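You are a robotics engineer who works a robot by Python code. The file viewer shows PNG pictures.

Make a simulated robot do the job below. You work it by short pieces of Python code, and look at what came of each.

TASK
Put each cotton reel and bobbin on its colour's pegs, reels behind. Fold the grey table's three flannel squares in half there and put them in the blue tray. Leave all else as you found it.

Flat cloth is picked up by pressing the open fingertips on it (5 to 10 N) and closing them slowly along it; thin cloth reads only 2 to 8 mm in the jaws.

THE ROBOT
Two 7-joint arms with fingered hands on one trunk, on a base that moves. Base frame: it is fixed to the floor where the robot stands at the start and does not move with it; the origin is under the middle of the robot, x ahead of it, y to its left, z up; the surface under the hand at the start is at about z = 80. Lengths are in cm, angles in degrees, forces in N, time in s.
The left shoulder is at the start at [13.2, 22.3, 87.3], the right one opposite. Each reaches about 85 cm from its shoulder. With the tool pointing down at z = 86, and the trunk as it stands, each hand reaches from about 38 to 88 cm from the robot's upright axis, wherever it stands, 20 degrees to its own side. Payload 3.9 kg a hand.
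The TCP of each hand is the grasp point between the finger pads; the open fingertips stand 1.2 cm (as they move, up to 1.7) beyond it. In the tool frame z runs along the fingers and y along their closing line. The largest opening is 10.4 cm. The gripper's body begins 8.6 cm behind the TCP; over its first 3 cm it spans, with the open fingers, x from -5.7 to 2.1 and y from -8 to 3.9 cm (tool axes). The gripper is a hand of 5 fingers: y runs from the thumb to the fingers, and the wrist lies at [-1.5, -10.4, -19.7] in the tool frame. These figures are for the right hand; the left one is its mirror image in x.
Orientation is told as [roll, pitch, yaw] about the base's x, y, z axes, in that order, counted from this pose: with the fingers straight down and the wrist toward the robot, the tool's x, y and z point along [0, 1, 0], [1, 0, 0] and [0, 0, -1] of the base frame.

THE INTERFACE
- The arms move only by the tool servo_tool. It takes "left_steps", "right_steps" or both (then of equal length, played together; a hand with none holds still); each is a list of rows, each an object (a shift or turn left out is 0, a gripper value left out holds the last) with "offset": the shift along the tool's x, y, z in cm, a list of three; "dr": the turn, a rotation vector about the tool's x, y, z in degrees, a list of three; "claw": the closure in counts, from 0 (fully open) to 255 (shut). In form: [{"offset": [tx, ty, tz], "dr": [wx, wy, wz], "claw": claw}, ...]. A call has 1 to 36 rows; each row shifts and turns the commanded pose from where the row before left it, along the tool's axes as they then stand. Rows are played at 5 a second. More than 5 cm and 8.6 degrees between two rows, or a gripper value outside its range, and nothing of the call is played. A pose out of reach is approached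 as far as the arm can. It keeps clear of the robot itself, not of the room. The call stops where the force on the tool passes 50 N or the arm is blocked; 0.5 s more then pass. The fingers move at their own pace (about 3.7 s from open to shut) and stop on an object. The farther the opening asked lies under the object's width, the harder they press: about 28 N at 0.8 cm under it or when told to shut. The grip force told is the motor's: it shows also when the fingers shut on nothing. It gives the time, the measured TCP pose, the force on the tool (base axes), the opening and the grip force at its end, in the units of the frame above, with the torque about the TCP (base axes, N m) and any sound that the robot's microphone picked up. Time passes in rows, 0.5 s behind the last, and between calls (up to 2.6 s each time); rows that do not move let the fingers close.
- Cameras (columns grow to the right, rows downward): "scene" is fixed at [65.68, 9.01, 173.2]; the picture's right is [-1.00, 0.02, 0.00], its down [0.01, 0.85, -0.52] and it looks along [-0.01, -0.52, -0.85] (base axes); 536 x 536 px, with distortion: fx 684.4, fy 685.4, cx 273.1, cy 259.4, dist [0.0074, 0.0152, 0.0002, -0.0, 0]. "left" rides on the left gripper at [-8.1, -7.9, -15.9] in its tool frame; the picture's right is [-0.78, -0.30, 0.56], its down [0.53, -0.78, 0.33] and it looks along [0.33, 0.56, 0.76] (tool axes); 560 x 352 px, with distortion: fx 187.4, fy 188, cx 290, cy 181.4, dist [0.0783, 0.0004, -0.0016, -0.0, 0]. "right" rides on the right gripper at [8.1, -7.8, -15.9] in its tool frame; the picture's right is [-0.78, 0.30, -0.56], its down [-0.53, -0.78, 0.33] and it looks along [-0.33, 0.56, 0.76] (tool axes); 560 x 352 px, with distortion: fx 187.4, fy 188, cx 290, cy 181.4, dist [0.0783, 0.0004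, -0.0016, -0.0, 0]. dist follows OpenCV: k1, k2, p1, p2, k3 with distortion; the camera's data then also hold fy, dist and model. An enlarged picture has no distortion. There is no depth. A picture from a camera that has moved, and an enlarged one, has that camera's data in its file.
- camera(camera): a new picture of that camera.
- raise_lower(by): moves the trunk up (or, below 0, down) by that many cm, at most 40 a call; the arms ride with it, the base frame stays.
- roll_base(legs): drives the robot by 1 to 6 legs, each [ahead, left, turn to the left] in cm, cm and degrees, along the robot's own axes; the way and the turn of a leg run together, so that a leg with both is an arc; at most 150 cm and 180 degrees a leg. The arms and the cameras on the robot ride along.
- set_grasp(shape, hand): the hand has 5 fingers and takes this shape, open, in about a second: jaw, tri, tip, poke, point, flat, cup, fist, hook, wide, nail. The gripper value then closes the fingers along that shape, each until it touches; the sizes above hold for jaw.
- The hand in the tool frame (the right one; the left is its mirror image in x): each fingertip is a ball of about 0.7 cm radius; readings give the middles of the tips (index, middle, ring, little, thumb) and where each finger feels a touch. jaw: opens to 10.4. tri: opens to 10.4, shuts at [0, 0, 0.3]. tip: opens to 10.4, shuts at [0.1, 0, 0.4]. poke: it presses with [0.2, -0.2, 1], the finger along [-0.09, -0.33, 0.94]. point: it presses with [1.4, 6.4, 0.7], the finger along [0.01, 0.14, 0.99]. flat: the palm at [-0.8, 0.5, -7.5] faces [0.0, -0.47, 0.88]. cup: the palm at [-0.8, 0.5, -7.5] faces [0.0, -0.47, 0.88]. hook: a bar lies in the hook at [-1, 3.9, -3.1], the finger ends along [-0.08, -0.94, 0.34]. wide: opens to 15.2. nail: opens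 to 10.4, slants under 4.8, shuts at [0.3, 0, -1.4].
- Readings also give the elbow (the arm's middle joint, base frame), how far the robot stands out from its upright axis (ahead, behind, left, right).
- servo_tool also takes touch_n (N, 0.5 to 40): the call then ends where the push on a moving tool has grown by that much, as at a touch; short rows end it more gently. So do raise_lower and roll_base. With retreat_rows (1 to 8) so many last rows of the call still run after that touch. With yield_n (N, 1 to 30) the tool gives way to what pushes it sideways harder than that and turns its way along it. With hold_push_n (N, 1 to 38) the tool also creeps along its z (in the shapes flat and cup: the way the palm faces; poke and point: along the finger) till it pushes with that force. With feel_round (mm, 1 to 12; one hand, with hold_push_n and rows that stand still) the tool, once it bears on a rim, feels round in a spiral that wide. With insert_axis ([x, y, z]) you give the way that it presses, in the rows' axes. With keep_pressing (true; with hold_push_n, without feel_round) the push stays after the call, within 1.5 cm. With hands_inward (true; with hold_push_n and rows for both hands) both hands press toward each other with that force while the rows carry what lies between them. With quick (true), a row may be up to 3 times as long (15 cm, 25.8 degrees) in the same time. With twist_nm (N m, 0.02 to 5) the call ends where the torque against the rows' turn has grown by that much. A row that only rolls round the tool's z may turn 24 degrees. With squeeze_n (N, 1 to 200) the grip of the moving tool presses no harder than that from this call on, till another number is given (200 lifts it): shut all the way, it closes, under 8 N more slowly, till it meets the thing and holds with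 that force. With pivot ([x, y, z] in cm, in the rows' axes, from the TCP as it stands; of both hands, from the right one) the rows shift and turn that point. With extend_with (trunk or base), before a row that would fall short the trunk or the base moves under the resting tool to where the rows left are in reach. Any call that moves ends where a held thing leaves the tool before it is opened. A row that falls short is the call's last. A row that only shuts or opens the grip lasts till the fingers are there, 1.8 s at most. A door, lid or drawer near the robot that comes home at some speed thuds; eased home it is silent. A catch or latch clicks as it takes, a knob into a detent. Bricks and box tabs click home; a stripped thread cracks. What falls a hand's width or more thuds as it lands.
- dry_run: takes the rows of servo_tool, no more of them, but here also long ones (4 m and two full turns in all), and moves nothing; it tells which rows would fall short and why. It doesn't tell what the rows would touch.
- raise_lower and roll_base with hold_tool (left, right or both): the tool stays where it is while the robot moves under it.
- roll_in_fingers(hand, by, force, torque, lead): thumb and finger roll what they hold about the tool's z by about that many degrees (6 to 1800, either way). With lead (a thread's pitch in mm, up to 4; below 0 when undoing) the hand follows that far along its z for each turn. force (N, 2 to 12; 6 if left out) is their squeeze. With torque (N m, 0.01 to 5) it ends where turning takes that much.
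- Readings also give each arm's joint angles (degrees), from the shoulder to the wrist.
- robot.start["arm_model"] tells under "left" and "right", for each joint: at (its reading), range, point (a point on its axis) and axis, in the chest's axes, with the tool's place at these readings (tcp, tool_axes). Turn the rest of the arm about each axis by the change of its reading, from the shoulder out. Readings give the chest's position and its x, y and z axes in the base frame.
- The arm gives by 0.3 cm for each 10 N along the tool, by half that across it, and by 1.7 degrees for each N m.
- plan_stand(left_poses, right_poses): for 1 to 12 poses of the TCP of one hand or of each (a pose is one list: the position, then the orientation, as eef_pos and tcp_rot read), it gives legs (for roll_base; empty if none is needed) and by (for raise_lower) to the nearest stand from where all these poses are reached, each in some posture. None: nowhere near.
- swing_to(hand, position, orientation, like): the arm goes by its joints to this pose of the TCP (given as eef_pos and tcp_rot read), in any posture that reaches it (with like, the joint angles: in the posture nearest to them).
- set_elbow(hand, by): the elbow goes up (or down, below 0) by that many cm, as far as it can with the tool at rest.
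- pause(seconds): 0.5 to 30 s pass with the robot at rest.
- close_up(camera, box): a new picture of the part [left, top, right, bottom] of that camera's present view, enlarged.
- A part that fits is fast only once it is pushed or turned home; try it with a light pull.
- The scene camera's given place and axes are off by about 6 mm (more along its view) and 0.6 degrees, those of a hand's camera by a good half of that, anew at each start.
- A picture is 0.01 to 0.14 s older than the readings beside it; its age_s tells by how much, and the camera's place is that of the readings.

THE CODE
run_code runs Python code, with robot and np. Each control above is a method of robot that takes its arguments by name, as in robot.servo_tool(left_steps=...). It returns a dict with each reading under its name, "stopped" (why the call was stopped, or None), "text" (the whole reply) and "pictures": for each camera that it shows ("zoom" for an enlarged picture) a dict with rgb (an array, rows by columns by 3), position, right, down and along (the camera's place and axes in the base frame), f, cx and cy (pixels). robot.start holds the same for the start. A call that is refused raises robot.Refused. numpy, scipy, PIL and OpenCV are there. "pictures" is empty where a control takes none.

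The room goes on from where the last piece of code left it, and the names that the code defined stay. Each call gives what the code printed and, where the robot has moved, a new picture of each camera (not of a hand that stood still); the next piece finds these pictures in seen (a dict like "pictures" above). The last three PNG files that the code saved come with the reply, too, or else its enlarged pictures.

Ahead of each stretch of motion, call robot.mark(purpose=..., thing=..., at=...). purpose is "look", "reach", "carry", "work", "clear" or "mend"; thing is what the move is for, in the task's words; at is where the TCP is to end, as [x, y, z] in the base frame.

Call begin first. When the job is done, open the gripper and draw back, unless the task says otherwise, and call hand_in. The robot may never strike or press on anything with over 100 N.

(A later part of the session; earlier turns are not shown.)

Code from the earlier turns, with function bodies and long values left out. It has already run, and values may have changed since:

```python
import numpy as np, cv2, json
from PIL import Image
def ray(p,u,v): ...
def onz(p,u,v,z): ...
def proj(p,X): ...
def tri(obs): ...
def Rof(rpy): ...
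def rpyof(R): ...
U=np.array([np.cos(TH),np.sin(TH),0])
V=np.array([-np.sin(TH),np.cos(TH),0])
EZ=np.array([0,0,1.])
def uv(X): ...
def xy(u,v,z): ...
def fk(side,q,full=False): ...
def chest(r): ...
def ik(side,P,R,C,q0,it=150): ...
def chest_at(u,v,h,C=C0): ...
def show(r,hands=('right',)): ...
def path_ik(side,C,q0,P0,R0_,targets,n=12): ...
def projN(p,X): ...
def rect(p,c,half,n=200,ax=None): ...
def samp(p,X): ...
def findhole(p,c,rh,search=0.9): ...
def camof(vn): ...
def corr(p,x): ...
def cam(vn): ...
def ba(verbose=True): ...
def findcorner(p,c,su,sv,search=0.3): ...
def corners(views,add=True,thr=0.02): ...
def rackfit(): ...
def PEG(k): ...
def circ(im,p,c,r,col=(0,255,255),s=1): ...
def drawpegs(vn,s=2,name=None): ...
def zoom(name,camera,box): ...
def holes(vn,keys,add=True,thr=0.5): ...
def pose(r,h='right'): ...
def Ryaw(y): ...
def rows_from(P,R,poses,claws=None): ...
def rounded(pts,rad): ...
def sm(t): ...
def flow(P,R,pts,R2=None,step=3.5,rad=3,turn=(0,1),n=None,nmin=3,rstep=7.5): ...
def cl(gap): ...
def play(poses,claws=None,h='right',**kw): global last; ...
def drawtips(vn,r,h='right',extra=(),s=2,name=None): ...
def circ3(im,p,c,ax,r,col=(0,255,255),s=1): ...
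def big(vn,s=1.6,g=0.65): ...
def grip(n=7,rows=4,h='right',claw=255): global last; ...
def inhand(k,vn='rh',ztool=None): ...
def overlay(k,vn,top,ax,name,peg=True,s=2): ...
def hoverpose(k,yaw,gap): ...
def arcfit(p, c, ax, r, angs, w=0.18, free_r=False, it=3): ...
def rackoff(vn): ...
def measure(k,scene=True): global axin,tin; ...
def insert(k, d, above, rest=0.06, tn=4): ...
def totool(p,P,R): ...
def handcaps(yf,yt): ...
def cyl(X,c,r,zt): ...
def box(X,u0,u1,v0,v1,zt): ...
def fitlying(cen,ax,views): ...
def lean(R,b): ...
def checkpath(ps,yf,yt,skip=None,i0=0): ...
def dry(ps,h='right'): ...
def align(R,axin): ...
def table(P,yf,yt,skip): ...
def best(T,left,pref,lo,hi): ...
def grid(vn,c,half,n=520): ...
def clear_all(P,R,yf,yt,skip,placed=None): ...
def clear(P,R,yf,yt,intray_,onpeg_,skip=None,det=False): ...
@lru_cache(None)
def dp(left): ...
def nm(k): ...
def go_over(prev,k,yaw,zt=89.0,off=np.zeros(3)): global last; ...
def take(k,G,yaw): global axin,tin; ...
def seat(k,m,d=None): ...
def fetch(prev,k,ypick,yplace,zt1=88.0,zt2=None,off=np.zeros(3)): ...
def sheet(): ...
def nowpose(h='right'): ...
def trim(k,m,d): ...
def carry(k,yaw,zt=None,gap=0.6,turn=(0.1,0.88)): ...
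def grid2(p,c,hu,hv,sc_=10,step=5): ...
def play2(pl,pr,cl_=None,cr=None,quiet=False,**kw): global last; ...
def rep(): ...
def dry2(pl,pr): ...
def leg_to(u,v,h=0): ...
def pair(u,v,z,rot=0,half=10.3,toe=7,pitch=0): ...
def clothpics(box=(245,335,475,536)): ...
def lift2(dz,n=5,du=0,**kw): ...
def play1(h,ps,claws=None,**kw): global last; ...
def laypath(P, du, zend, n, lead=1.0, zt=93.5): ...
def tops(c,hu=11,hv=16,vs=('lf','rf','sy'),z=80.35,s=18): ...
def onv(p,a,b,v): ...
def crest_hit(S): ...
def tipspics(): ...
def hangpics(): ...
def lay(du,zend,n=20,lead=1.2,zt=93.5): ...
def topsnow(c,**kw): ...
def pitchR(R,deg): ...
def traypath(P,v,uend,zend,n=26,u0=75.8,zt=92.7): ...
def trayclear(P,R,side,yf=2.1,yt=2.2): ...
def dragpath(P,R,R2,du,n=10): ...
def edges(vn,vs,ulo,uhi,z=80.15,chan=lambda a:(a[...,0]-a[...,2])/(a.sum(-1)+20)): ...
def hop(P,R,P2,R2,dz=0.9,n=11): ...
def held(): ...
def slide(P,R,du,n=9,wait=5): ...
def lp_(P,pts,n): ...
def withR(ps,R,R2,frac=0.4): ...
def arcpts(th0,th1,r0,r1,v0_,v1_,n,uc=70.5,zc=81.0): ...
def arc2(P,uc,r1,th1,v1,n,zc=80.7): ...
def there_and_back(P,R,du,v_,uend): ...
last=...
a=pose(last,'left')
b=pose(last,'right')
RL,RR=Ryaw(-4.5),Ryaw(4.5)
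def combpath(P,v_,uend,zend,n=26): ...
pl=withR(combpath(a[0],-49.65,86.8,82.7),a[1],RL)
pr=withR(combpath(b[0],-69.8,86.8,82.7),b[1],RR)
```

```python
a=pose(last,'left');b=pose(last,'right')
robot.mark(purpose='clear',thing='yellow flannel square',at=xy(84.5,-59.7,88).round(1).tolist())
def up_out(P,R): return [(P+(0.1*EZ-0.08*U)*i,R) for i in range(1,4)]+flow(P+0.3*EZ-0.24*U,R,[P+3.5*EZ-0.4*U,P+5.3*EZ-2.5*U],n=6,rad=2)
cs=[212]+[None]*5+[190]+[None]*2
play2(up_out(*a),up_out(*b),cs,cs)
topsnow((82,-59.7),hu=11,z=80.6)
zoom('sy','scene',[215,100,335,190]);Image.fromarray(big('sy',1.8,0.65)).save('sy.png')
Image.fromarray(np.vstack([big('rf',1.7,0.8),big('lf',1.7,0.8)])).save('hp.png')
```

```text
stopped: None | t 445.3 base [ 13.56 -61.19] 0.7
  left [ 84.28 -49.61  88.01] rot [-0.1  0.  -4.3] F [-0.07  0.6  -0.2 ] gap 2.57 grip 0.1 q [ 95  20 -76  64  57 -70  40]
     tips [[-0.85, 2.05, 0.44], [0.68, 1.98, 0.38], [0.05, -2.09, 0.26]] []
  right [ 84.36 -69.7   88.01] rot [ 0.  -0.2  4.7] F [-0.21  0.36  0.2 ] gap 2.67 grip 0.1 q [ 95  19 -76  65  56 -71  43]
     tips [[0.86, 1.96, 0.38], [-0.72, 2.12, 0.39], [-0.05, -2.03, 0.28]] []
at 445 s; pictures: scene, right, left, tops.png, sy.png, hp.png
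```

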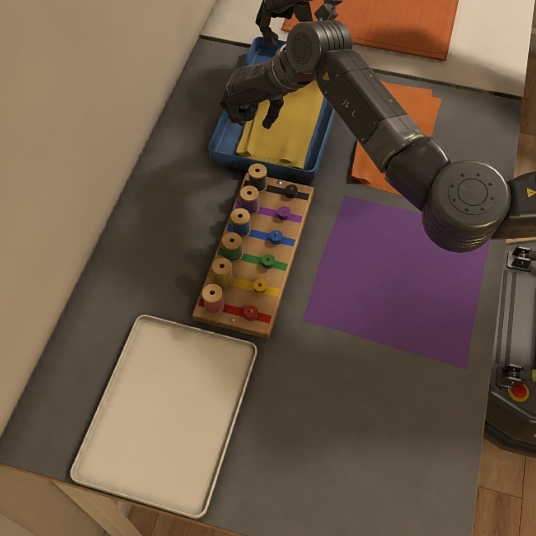

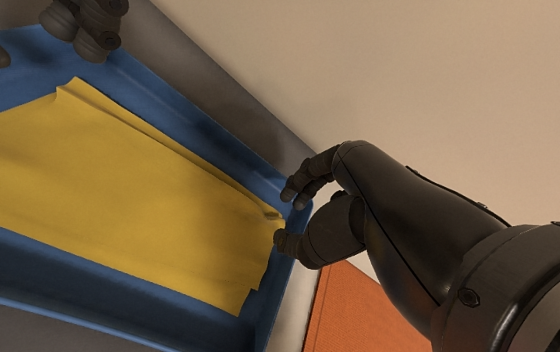

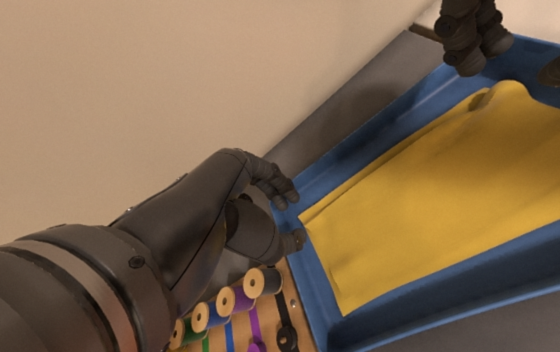

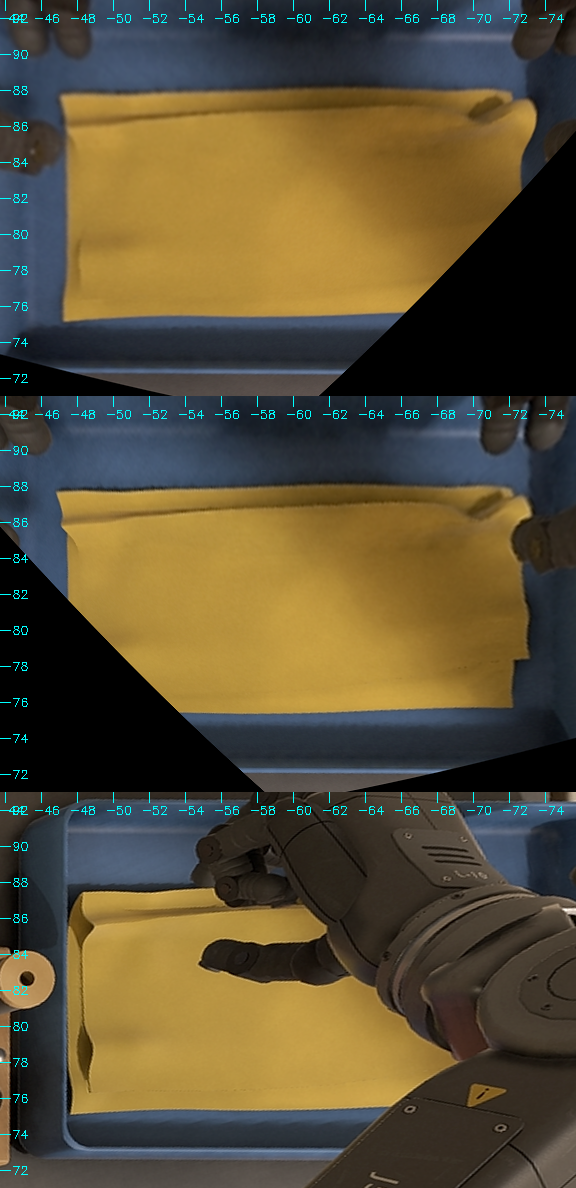

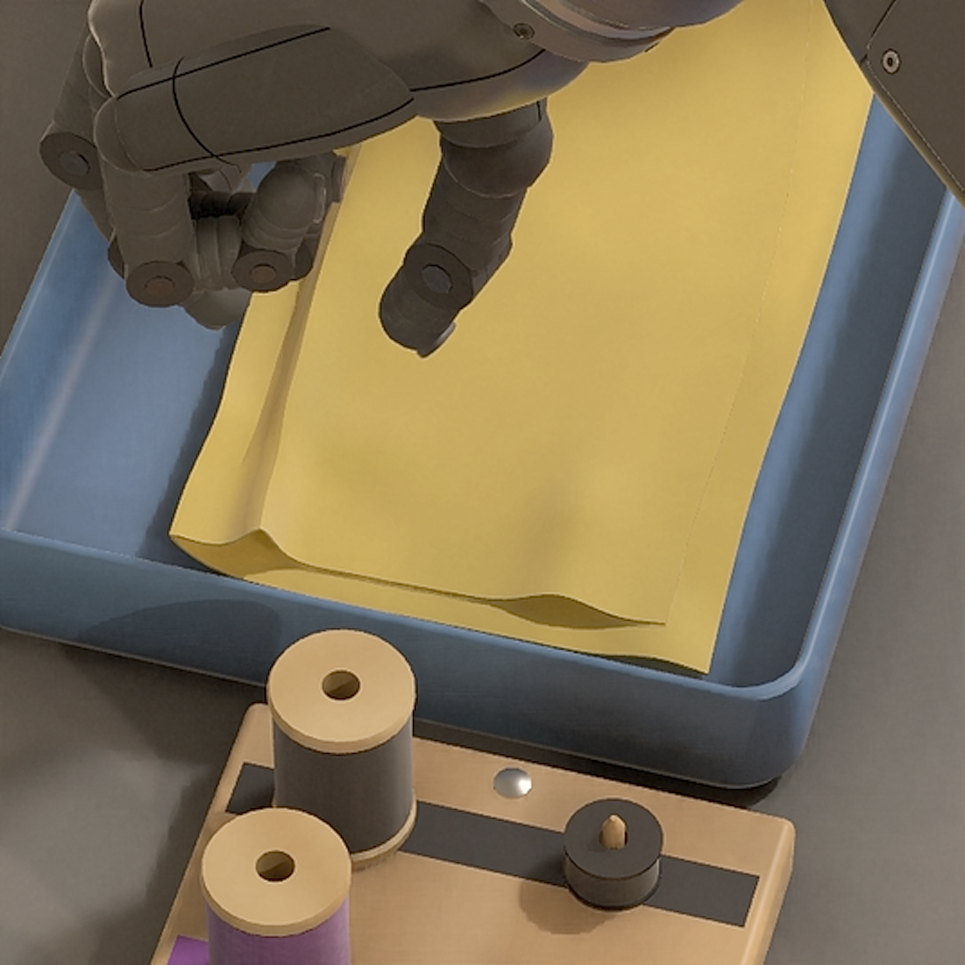

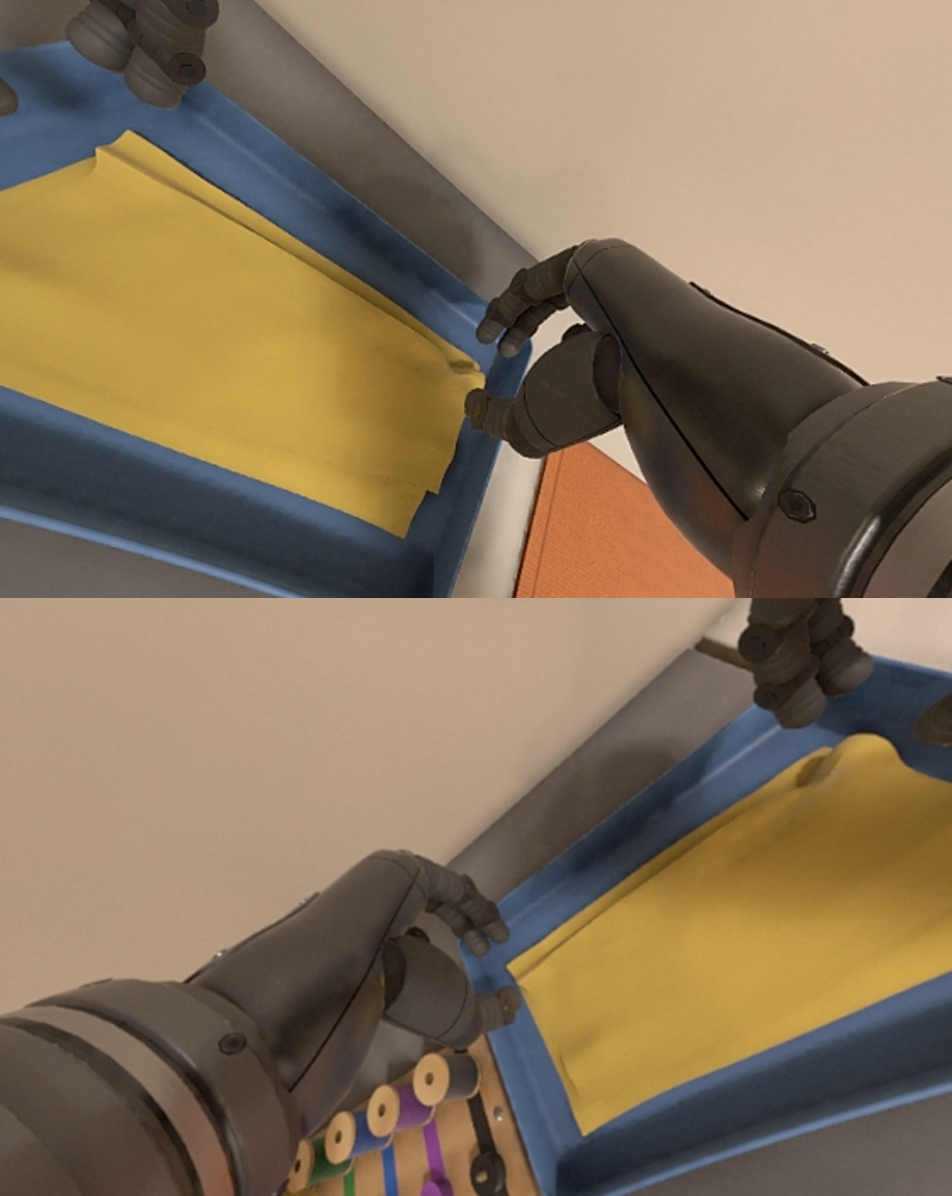

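```python
a=pose(last,'left');b=pose(last,'right')
RL=pitchR(Ryaw(-4.5),-2.0);RR=pitchR(Ryaw(3),6)
PL=xy(66.2,-49.7,81.9)
th=RR@np.array([-0.05,-2.03,0.28])
PR=xy(56.9,-72.95,81.9)-th
print(uv(PR))
pl=flow(*a,[xy(68,-49.7,87.6),PL],RL,n=15,rad=4);pr=flow(*b,[xy(62.5,-72.5,87.4),PR],RR,n=15,rad=5)
print(min(trayclear(p,r_,'left',2.1,2.1) for p,r_ in pl),min(trayclear(p,r_,'right',2.1,2.1) for p,r_ in pr))
robot.mark(purpose='reach',thing='orange flannel square',at=PR.round(1).tolist())
if dry2(pl,pr): play2(pl,pr)
topsnow((61,-60.5),hu=10,z=80.2)
zoom('rp','right',[225,200,325,300]);zoom('lp','left',[250,165,370,253])
Image.fromarray(np.vstack([big('rp',1.5,0.8),big('lp',1.5,0.8)])).save('hp.png')
Image.fromarray((255*(grid2(cam('rp'),xy(56.5,-71.5,80.17),3.5,3.5,110,1)/255.)**0.7).astype(np.uint8)).save('cor.png')
P_,R_=pose(last,'right');print('thumb',uv(P_+R_@np.array(last['right_fingertips'][4])))
```

```text
[ 58.88 -72.79  82.39]
1.05 2.86
['every row is in reach']
stopped: None | t 448.6 base [ 13.56 -61.19] 0.7
  left [ 66.17 -49.68  81.93] rot [ 0.1  1.7 -4.6] F [-0.03  0.1   0.2 ] gap 2.57 grip 0.1 q [ 86  39 -80 112  48 -82  68]
     tips [[-0.85, 2.05, 0.44], [0.68, 1.98, 0.38], [0.05, -2.09, 0.26]] []
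  right [ 58.82 -72.74  82.46] rot [-0.3 -5.6  2.7] F [-0.17  0.58  0.2 ] gap 2.67 grip 0.1 q [ 83  45 -82 134  36 -91  83]
     tips [[0.86, 1.96, 0.38], [-0.72, 2.12, 0.39], [-0.05, -2.03, 0.28]] []
thumb [ 56.83 -72.89  81.98]
at 449 s; pictures: scene, right, left, tops.png, hp.png, cor.png
```

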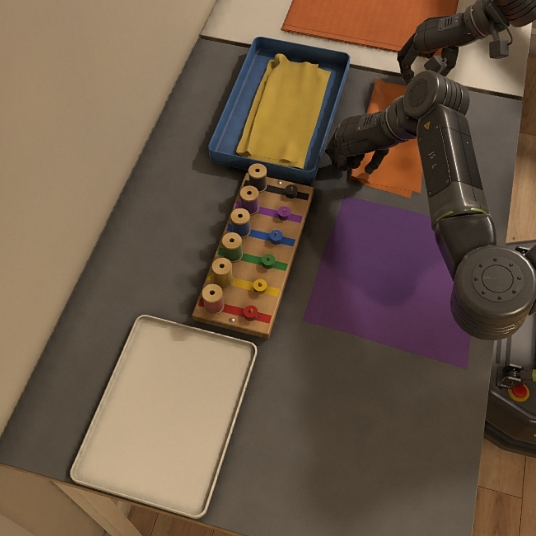

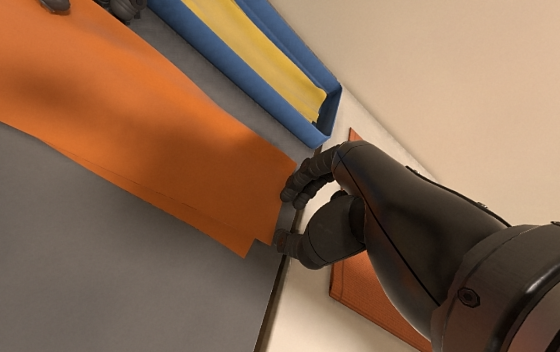

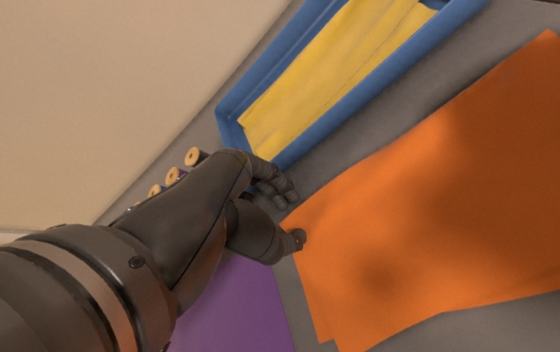

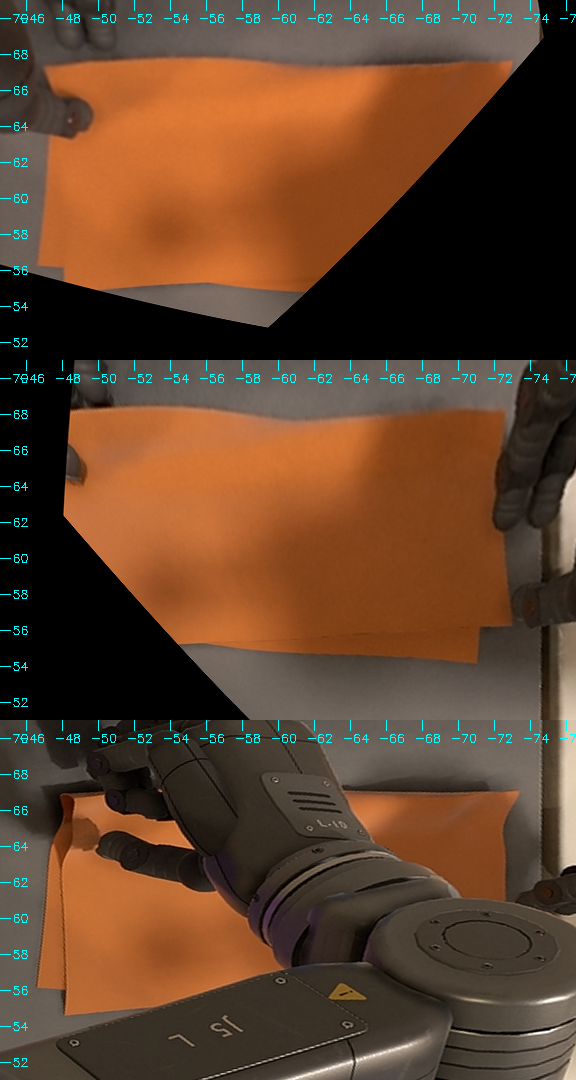

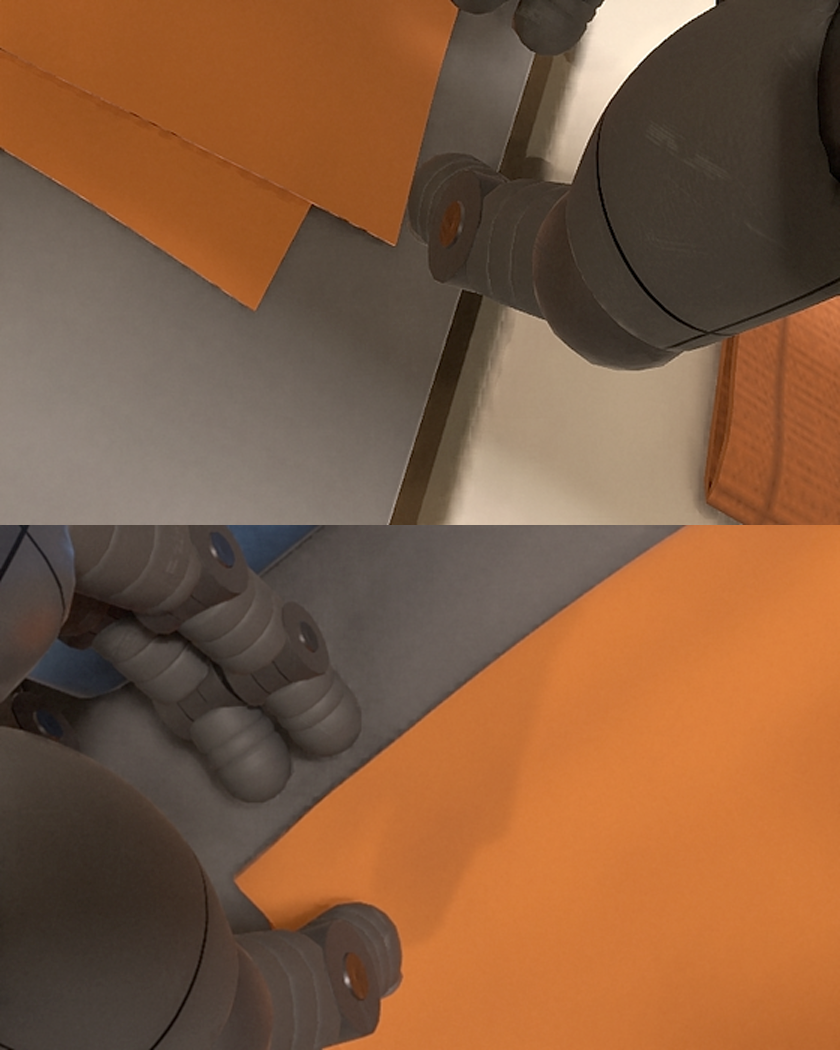

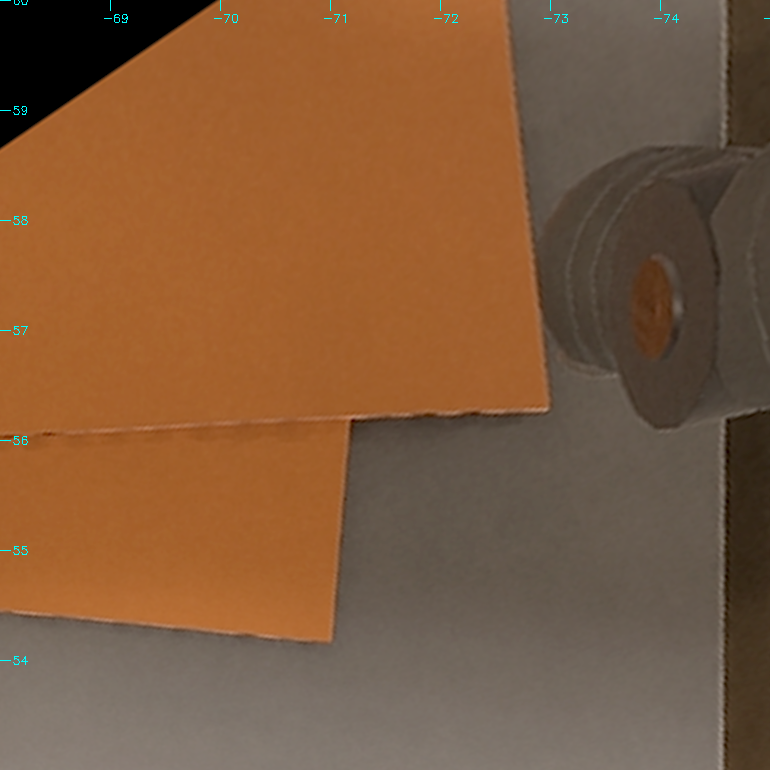

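```python
a=pose(last,'left');b=pose(last,'right')
robot.mark(purpose='work',thing='orange flannel square',at=(b[0]-2.2*U+1.0*V-1.0*EZ).round(1).tolist())
P0=b[0]+0.05*V-0.75*EZ;n=11
pr=[(b[0]+0.05*V-0.4*EZ,b[1]),(P0,b[1])]+[(P0,b[1])]*4+[(P0+(-2.3*U+0.9*V)*(0.5*sm(i/n)+0.5*i/n),b[1]) for i in range(1,n+1)]
pl=[(a[0]-0.25*EZ,a[1])]+[(a[0]-0.45*EZ,a[1])]*(len(pr)-1)
play2(pl,pr,hold_push_n=3)
topsnow((61,-60.5),hu=10,z=80.2)
zoom('rp','right',[205,180,335,300])
Image.fromarray((255*(grid2(cam('rp'),xy(56.5,-71,80.17),3.5,3.5,110,1)/255.)**0.7).astype(np.uint8)).save('cor.png')
P_,R_=pose(last,'right');print('thumb',uv(P_+R_@np.array(last['right_fingertips'][4])))
```

```text
stopped: None | t 452.6 base [ 13.56 -61.19] 0.7
  left [ 66.21 -49.66  81.19] rot [-0.1  2.  -4.5] F [0.76 0.95 2.3 ] gap 2.74 grip 0.1 q [ 85  39 -80 112  48 -81  68]
     tips [[-0.92, 2.07, 0.46], [0.89, 2.05, 0.36], [0.05, -2.09, 0.26]] ['left_touch: [[-0.83, 2.08, 1.13], -, -, -, -]']
  right [ 56.58 -71.79  81.46] rot [-0.2 -5.6  2.7] F [ 1.5 -0.5  5.4] gap 2.67 grip 0.2 q [ 80  43 -83 137  34 -95  86]
     tips [[0.86, 1.96, 0.38], [-0.72, 2.12, 0.39], [-0.05, -2.03, 0.28]] ['right_touch: [-, -, -, -, [0.33, -2.44, 1.19]]']
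thumb [ 54.6  -71.94  80.98]
at 453 s; pictures: scene, right, left, tops.png, cor.png
```

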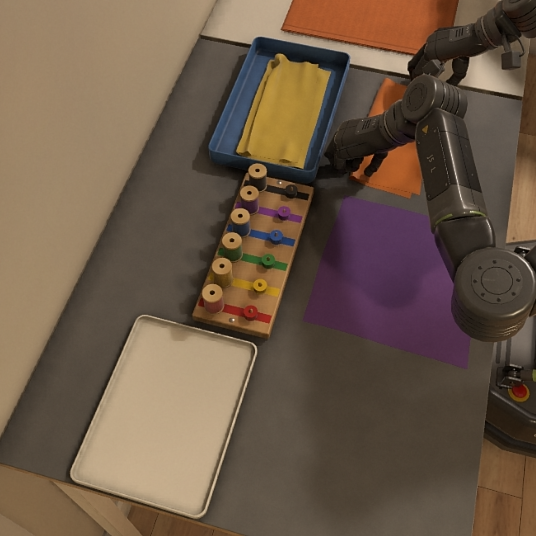

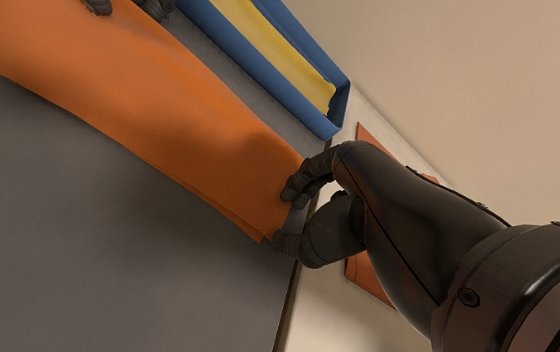

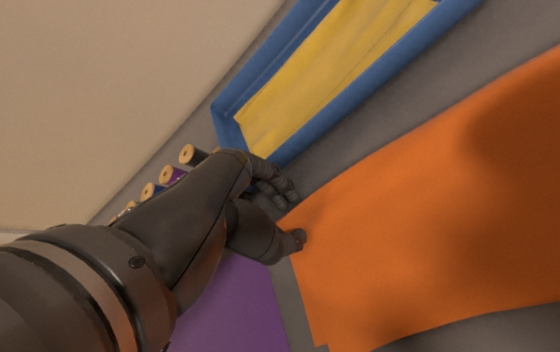

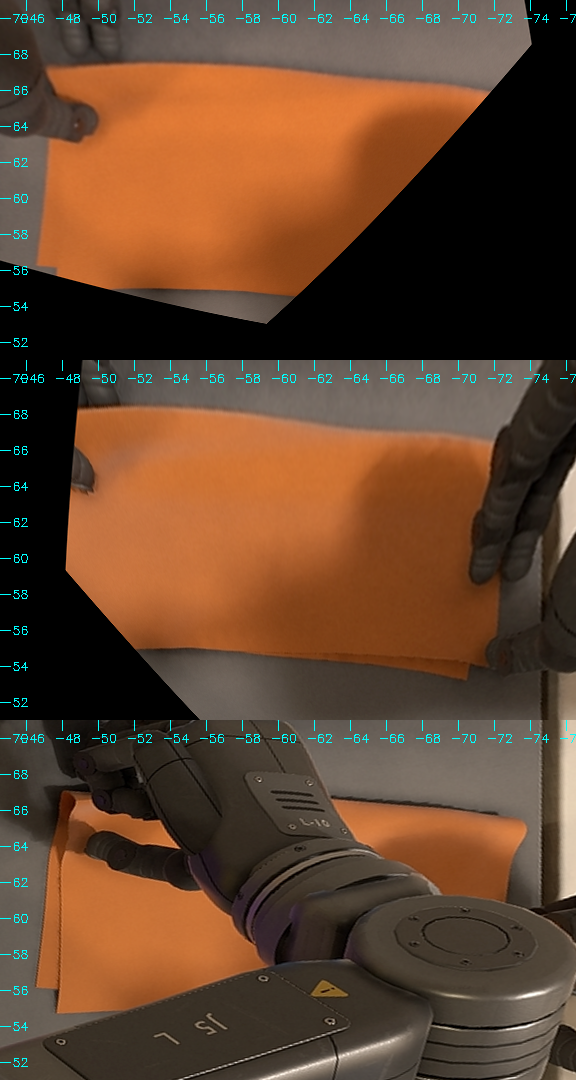

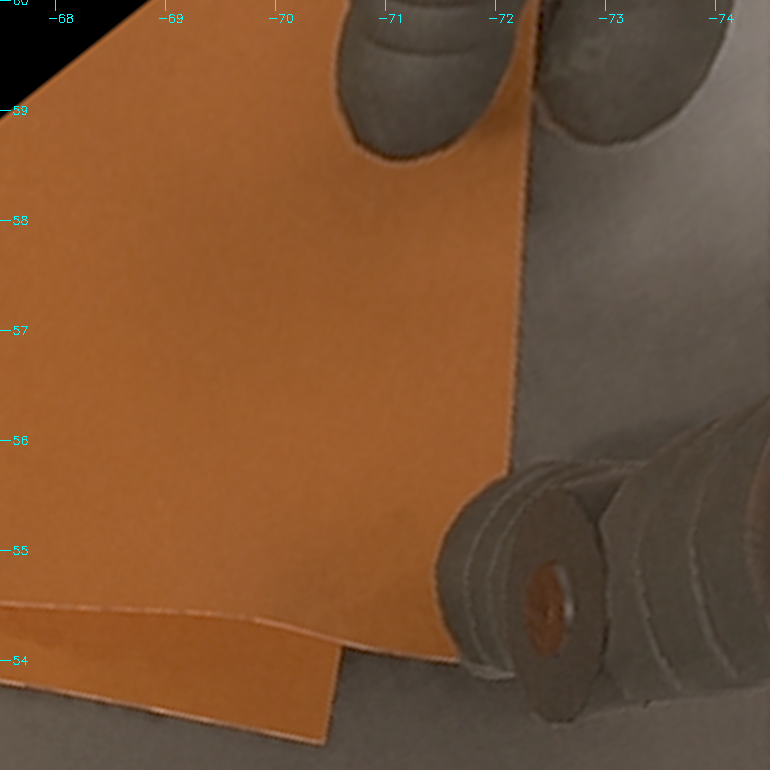

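```python
b=pose(last,'right')
RR=pitchR(Ryaw(2),-2.0);PR=xy(64.95,-70.1,81.9)
pr=flow(*b,[b[0]+2.8*EZ,PR+2.6*EZ+0.3*U,PR],RR,n=12,rad=2)
robot.mark(purpose='reach',thing='orange flannel square',at=PR.round(1).tolist())
play1('right',pr,[None,None,203]+[None]*9)
tipspics()
zoom('sy','scene',[350,55,440,135]);Image.fromarray(big('sy',1.6,0.65)).save('sy.png')
topsnow((61,-60),hu=10,z=80.2,vs=('lf','rf'))
```

```text
stopped: None | t 455.3 base [ 13.56 -61.19] 0.7
  left [ 66.23 -49.68  81.22] rot [-0.1  1.8 -4.6] F [0.14 0.25 4.8 ] gap 2.61 grip 0.0 q [ 85  39 -80 112  47 -81  68]
     tips [[-0.92, 2.07, 0.46], [0.89, 2.05, 0.36], [0.05, -2.09, 0.26]] ['left_touch: [[-0.83, 2.15, 1.2], [1.29, 1.76, 1.18], -, -, -]']
  right [ 64.9  -70.12  81.75] rot [0.  1.5 2.3] F [-0.06  0.19  0.1 ] gap 2.18 grip 0.1 q [ 84  36 -78 115  45 -87  74]
     tips [[0.92, 1.81, 0.44], [-0.89, 1.78, 0.34], [-0.02, -1.89, 0.25]] []
at 455 s; pictures: scene, right, hp.png, sy.png, tops.png
```

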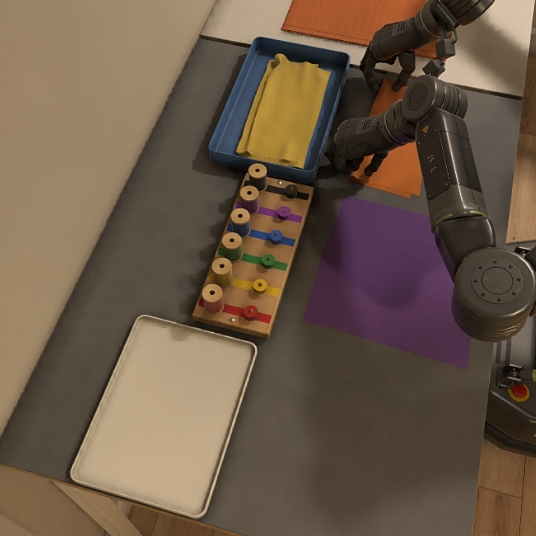

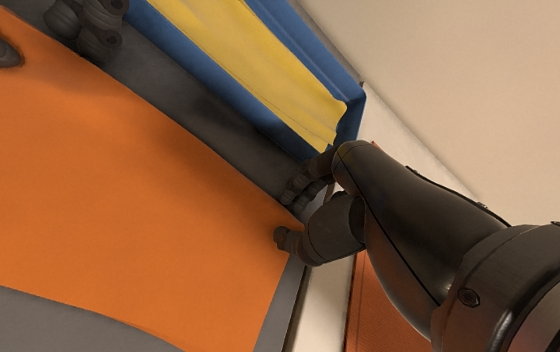

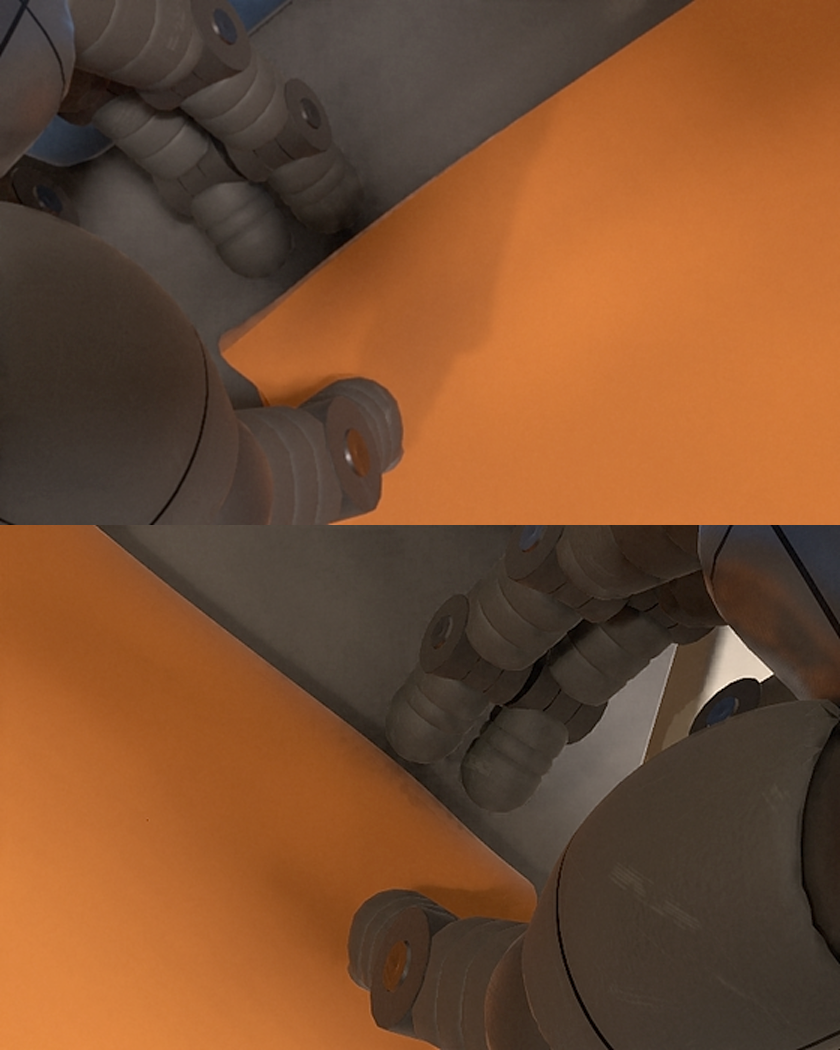

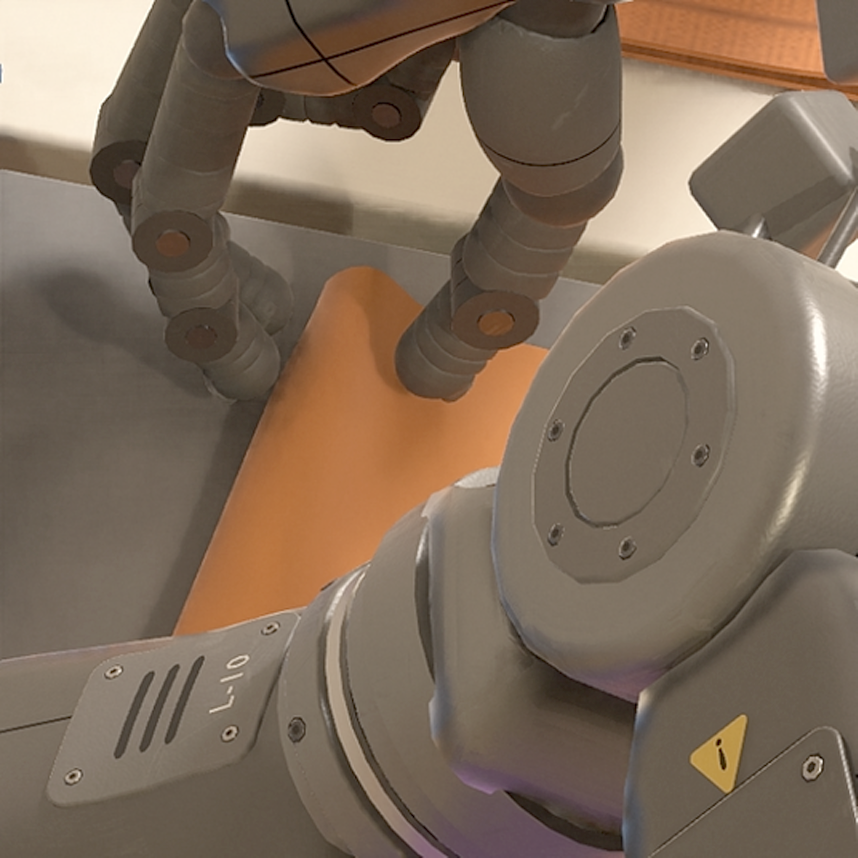

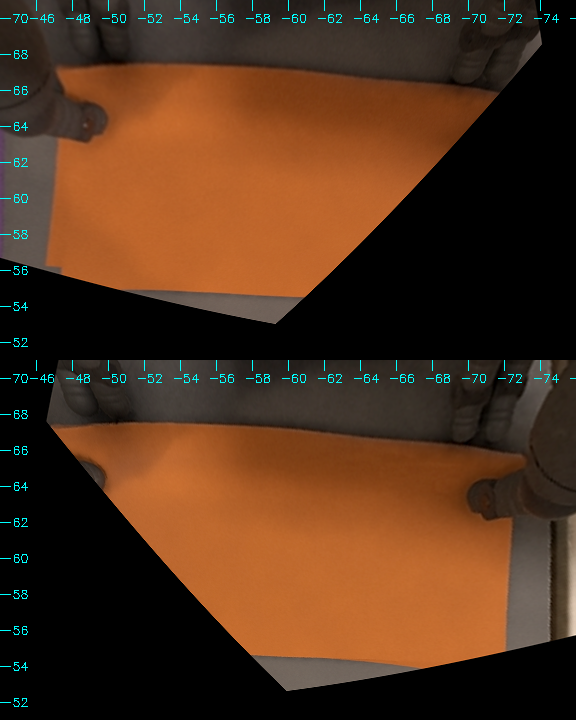

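```python
last=robot.servo_tool(left_steps=[{}]*4+[dict(claw=255)]*6,right_steps=[dict(offset=[0,0,0.3])]+[{}]*3+[dict(claw=255)]*6,hold_push_n=4.5,squeeze_n=7);rep()
zoom('lp','left',[250,165,370,253]);zoom('rp','right',[225,165,345,253]);h0=np.vstack([big('lp',1.2,0.8),big('rp',1.2,0.8)])
robot.mark(purpose='carry',thing='orange flannel square',at=xy(64.8,-59.9,85.3).round(1).tolist())
a=pose(last,'left');b=pose(last,'right')
RL,RR=Ryaw(-5.5),Ryaw(3)
play2(flow(*a,[a[0]+4*EZ-0.15*V-1.0*U],RL,n=6),flow(*b,[b[0]+4*EZ+0.15*V-0.4*U],RR,n=6));print(held())
zoom('lp','left',[250,165,370,253]);zoom('rp','right',[225,165,345,253]);h1=np.vstack([big('lp',1.2,0.8),big('rp',1.2,0.8)])
Image.fromarray(np.hstack([h0,h1])).save('hp.png')
hangpics()
```

```text
stopped: None | t 459.1 base [ 13.56 -61.19] 0.7
  left [ 66.21 -49.69  81.24] rot [ 0.   2.  -4.6] F [0.71 0.42 4.5 ] gap 0.0 grip 6.7 q [ 85  38 -80 112  48 -81  68]
     tips [[-0.95, 0.36, 0.44], [0.86, 0.29, 0.49], [0.03, -1.0, 0.49]] ['left_touch: [-, [1.2, 0.11, 1.3], -, -, -]']
  right [ 64.86 -70.02  81.25] rot [0.1 1.5 2.3] F [-1.06  0.42  4.4 ] gap 0.0 grip 7.1 q [ 83  36 -79 115  45 -87  74]
     tips [[0.8, -0.05, 0.3], [-0.84, -0.09, 0.39], [0.0, -1.14, 0.36]] []
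stopped: None | t 460.7 base [ 13.56 -61.19] 0.7
  left [ 65.17 -49.81  84.98] rot [ 0.1  0.1 -5.6] F [-0.15  0.16 -0.1 ] gap 0.0 grip 6.9 q [ 88  40 -77 116  50 -85  68]
     tips [[-0.95, 0.36, 0.44], [0.77, 0.21, 0.5], [0.03, -1.0, 0.49]] []
  right [ 64.47 -69.94  85.02] rot [-0.2  0.5  2.8] F [-0.11  0.38 -0.3 ] gap 0.0 grip 6.9 q [ 86  36 -76 117  48 -91  73]
     tips [[0.8, -0.05, 0.3], [-0.84, -0.09, 0.39], [0.0, -1.14, 0.36]] []
True
at 462 s; pictures: scene, right, left, hp.png, rp.png, lp.png
```

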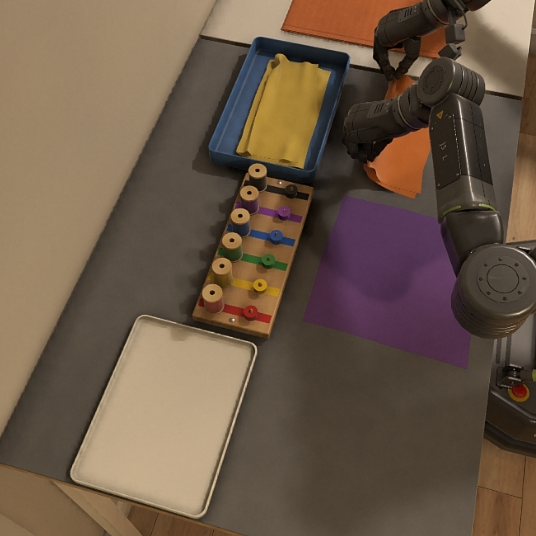

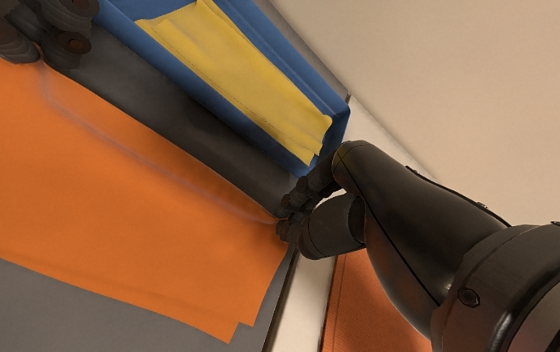

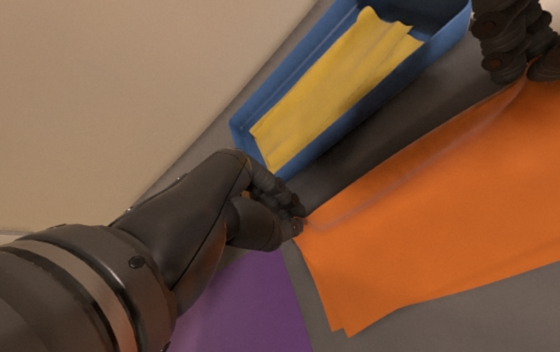

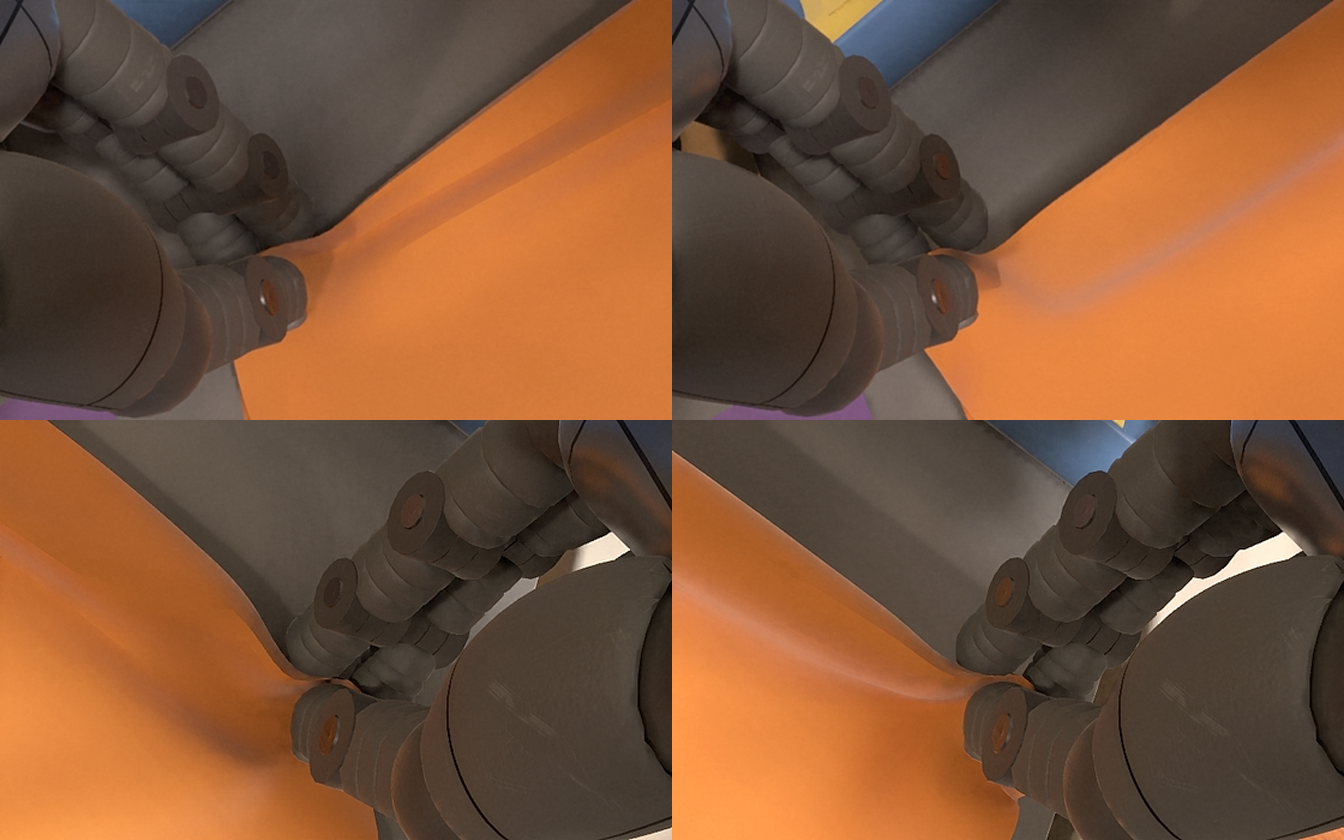

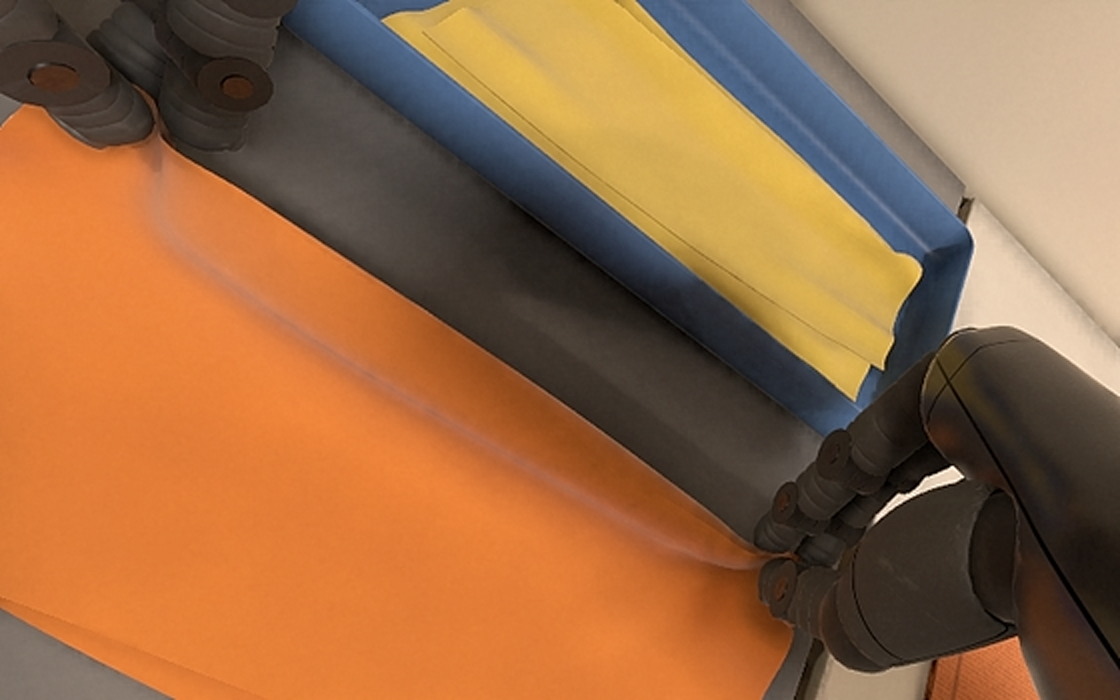

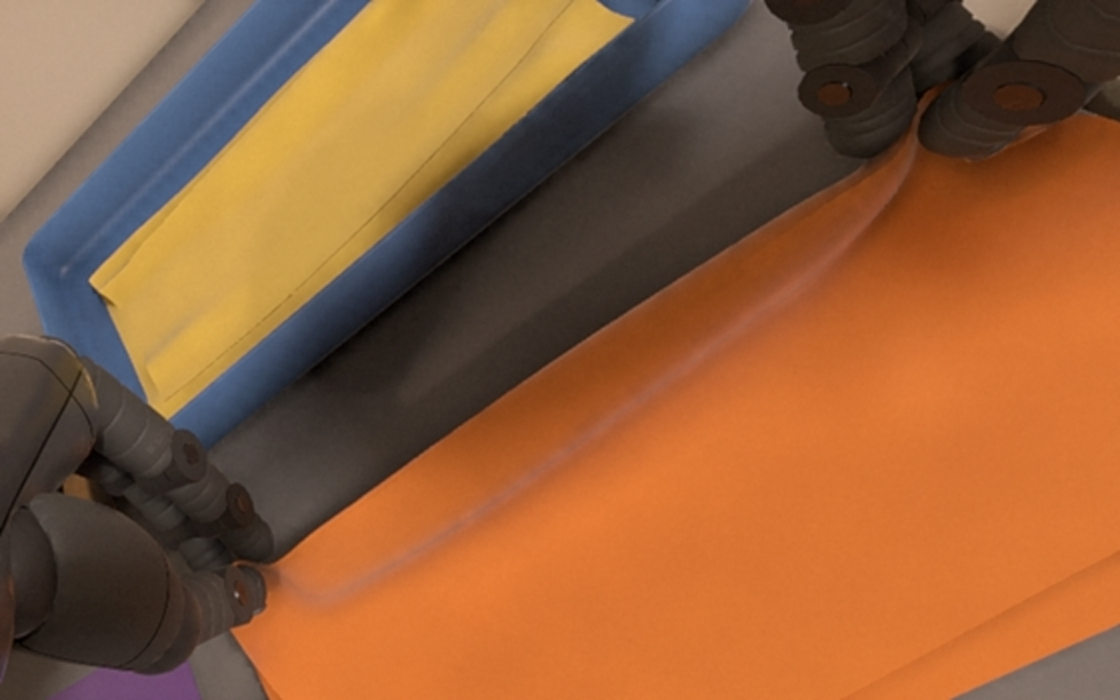

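```python
a=pose(last,'left');b=pose(last,'right')
RL,RR=Ryaw(-4.5),Ryaw(4.5)
def overpath(P,v_,du,zend,n=34,uend=86.4):
    pts=[xy(62.5+du,v_,92),xy(66+du,v_,97.2),xy(72.5+du,v_,zend+uend-72.5),xy(uend+du,v_,zend)]
    path,s=rounded([P]+pts,3.0);t=np.arange(1,n+1)/n;w=0.55*sm(t)+0.45*t
    return [np.array([np.interp(x*s[-1],s,path[:,j]) for j in range(3)]) for x in w]
pl=withR(overpath(a[0],-49.7,0,83.2),a[1],RL);pr=withR(overpath(b[0],-69.85,0.25,83.2),b[1],RR)
print(min(trayclear(p,r_,'left',0.4,1.1) for p,r_ in pl),min(trayclear(p,r_,'right',0,1.2) for p,r_ in pr),trayclear(pr[-1][0],RR,'right',1.6,1.7))
robot.mark(purpose='carry',thing='orange flannel square',at=xy(86.5,-59.8,83.2).round(1).tolist())
if dry2(pl,pr): play2(pl,pr)
print(held())
topsnow((82,-59.7),hu=11,z=81.0)
zoom('sy','scene',[215,100,335,190]);Image.fromarray(big('sy',1.8,0.65)).save('sy.png')
Image.fromarray(np.vstack([big('rf',1.7,0.8),big('lf',1.7,0.8)])).save('hp.png')
```

```text
1.11 1.08 0.37
['every row is in reach']
stopped: None | t 469.2 base [ 13.56 -61.19] 0.7
  left [ 86.47 -49.72  83.23] rot [-0.2 -0.3 -4.6] F [-0.1  -0.03 -0.1 ] gap 0.0 grip 6.9 q [ 90  17 -76  56  55 -63  36]
     tips [[-0.95, 0.36, 0.44], [0.77, 0.21, 0.5], [0.03, -1.0, 0.49]] []
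  right [ 86.75 -69.83  83.31] rot [ 0.1 -0.2  4.3] F [-0.64  0.75  0.2 ] gap 0.0 grip 7.0 q [ 89  15 -73  55  52 -66  38]
     tips [[0.8, 0.13, 0.26], [-0.84, -0.09, 0.39], [0.0, -1.14, 0.36]] []
True
at 469 s; pictures: scene, right, left, tops.png, sy.png, hp.png
```

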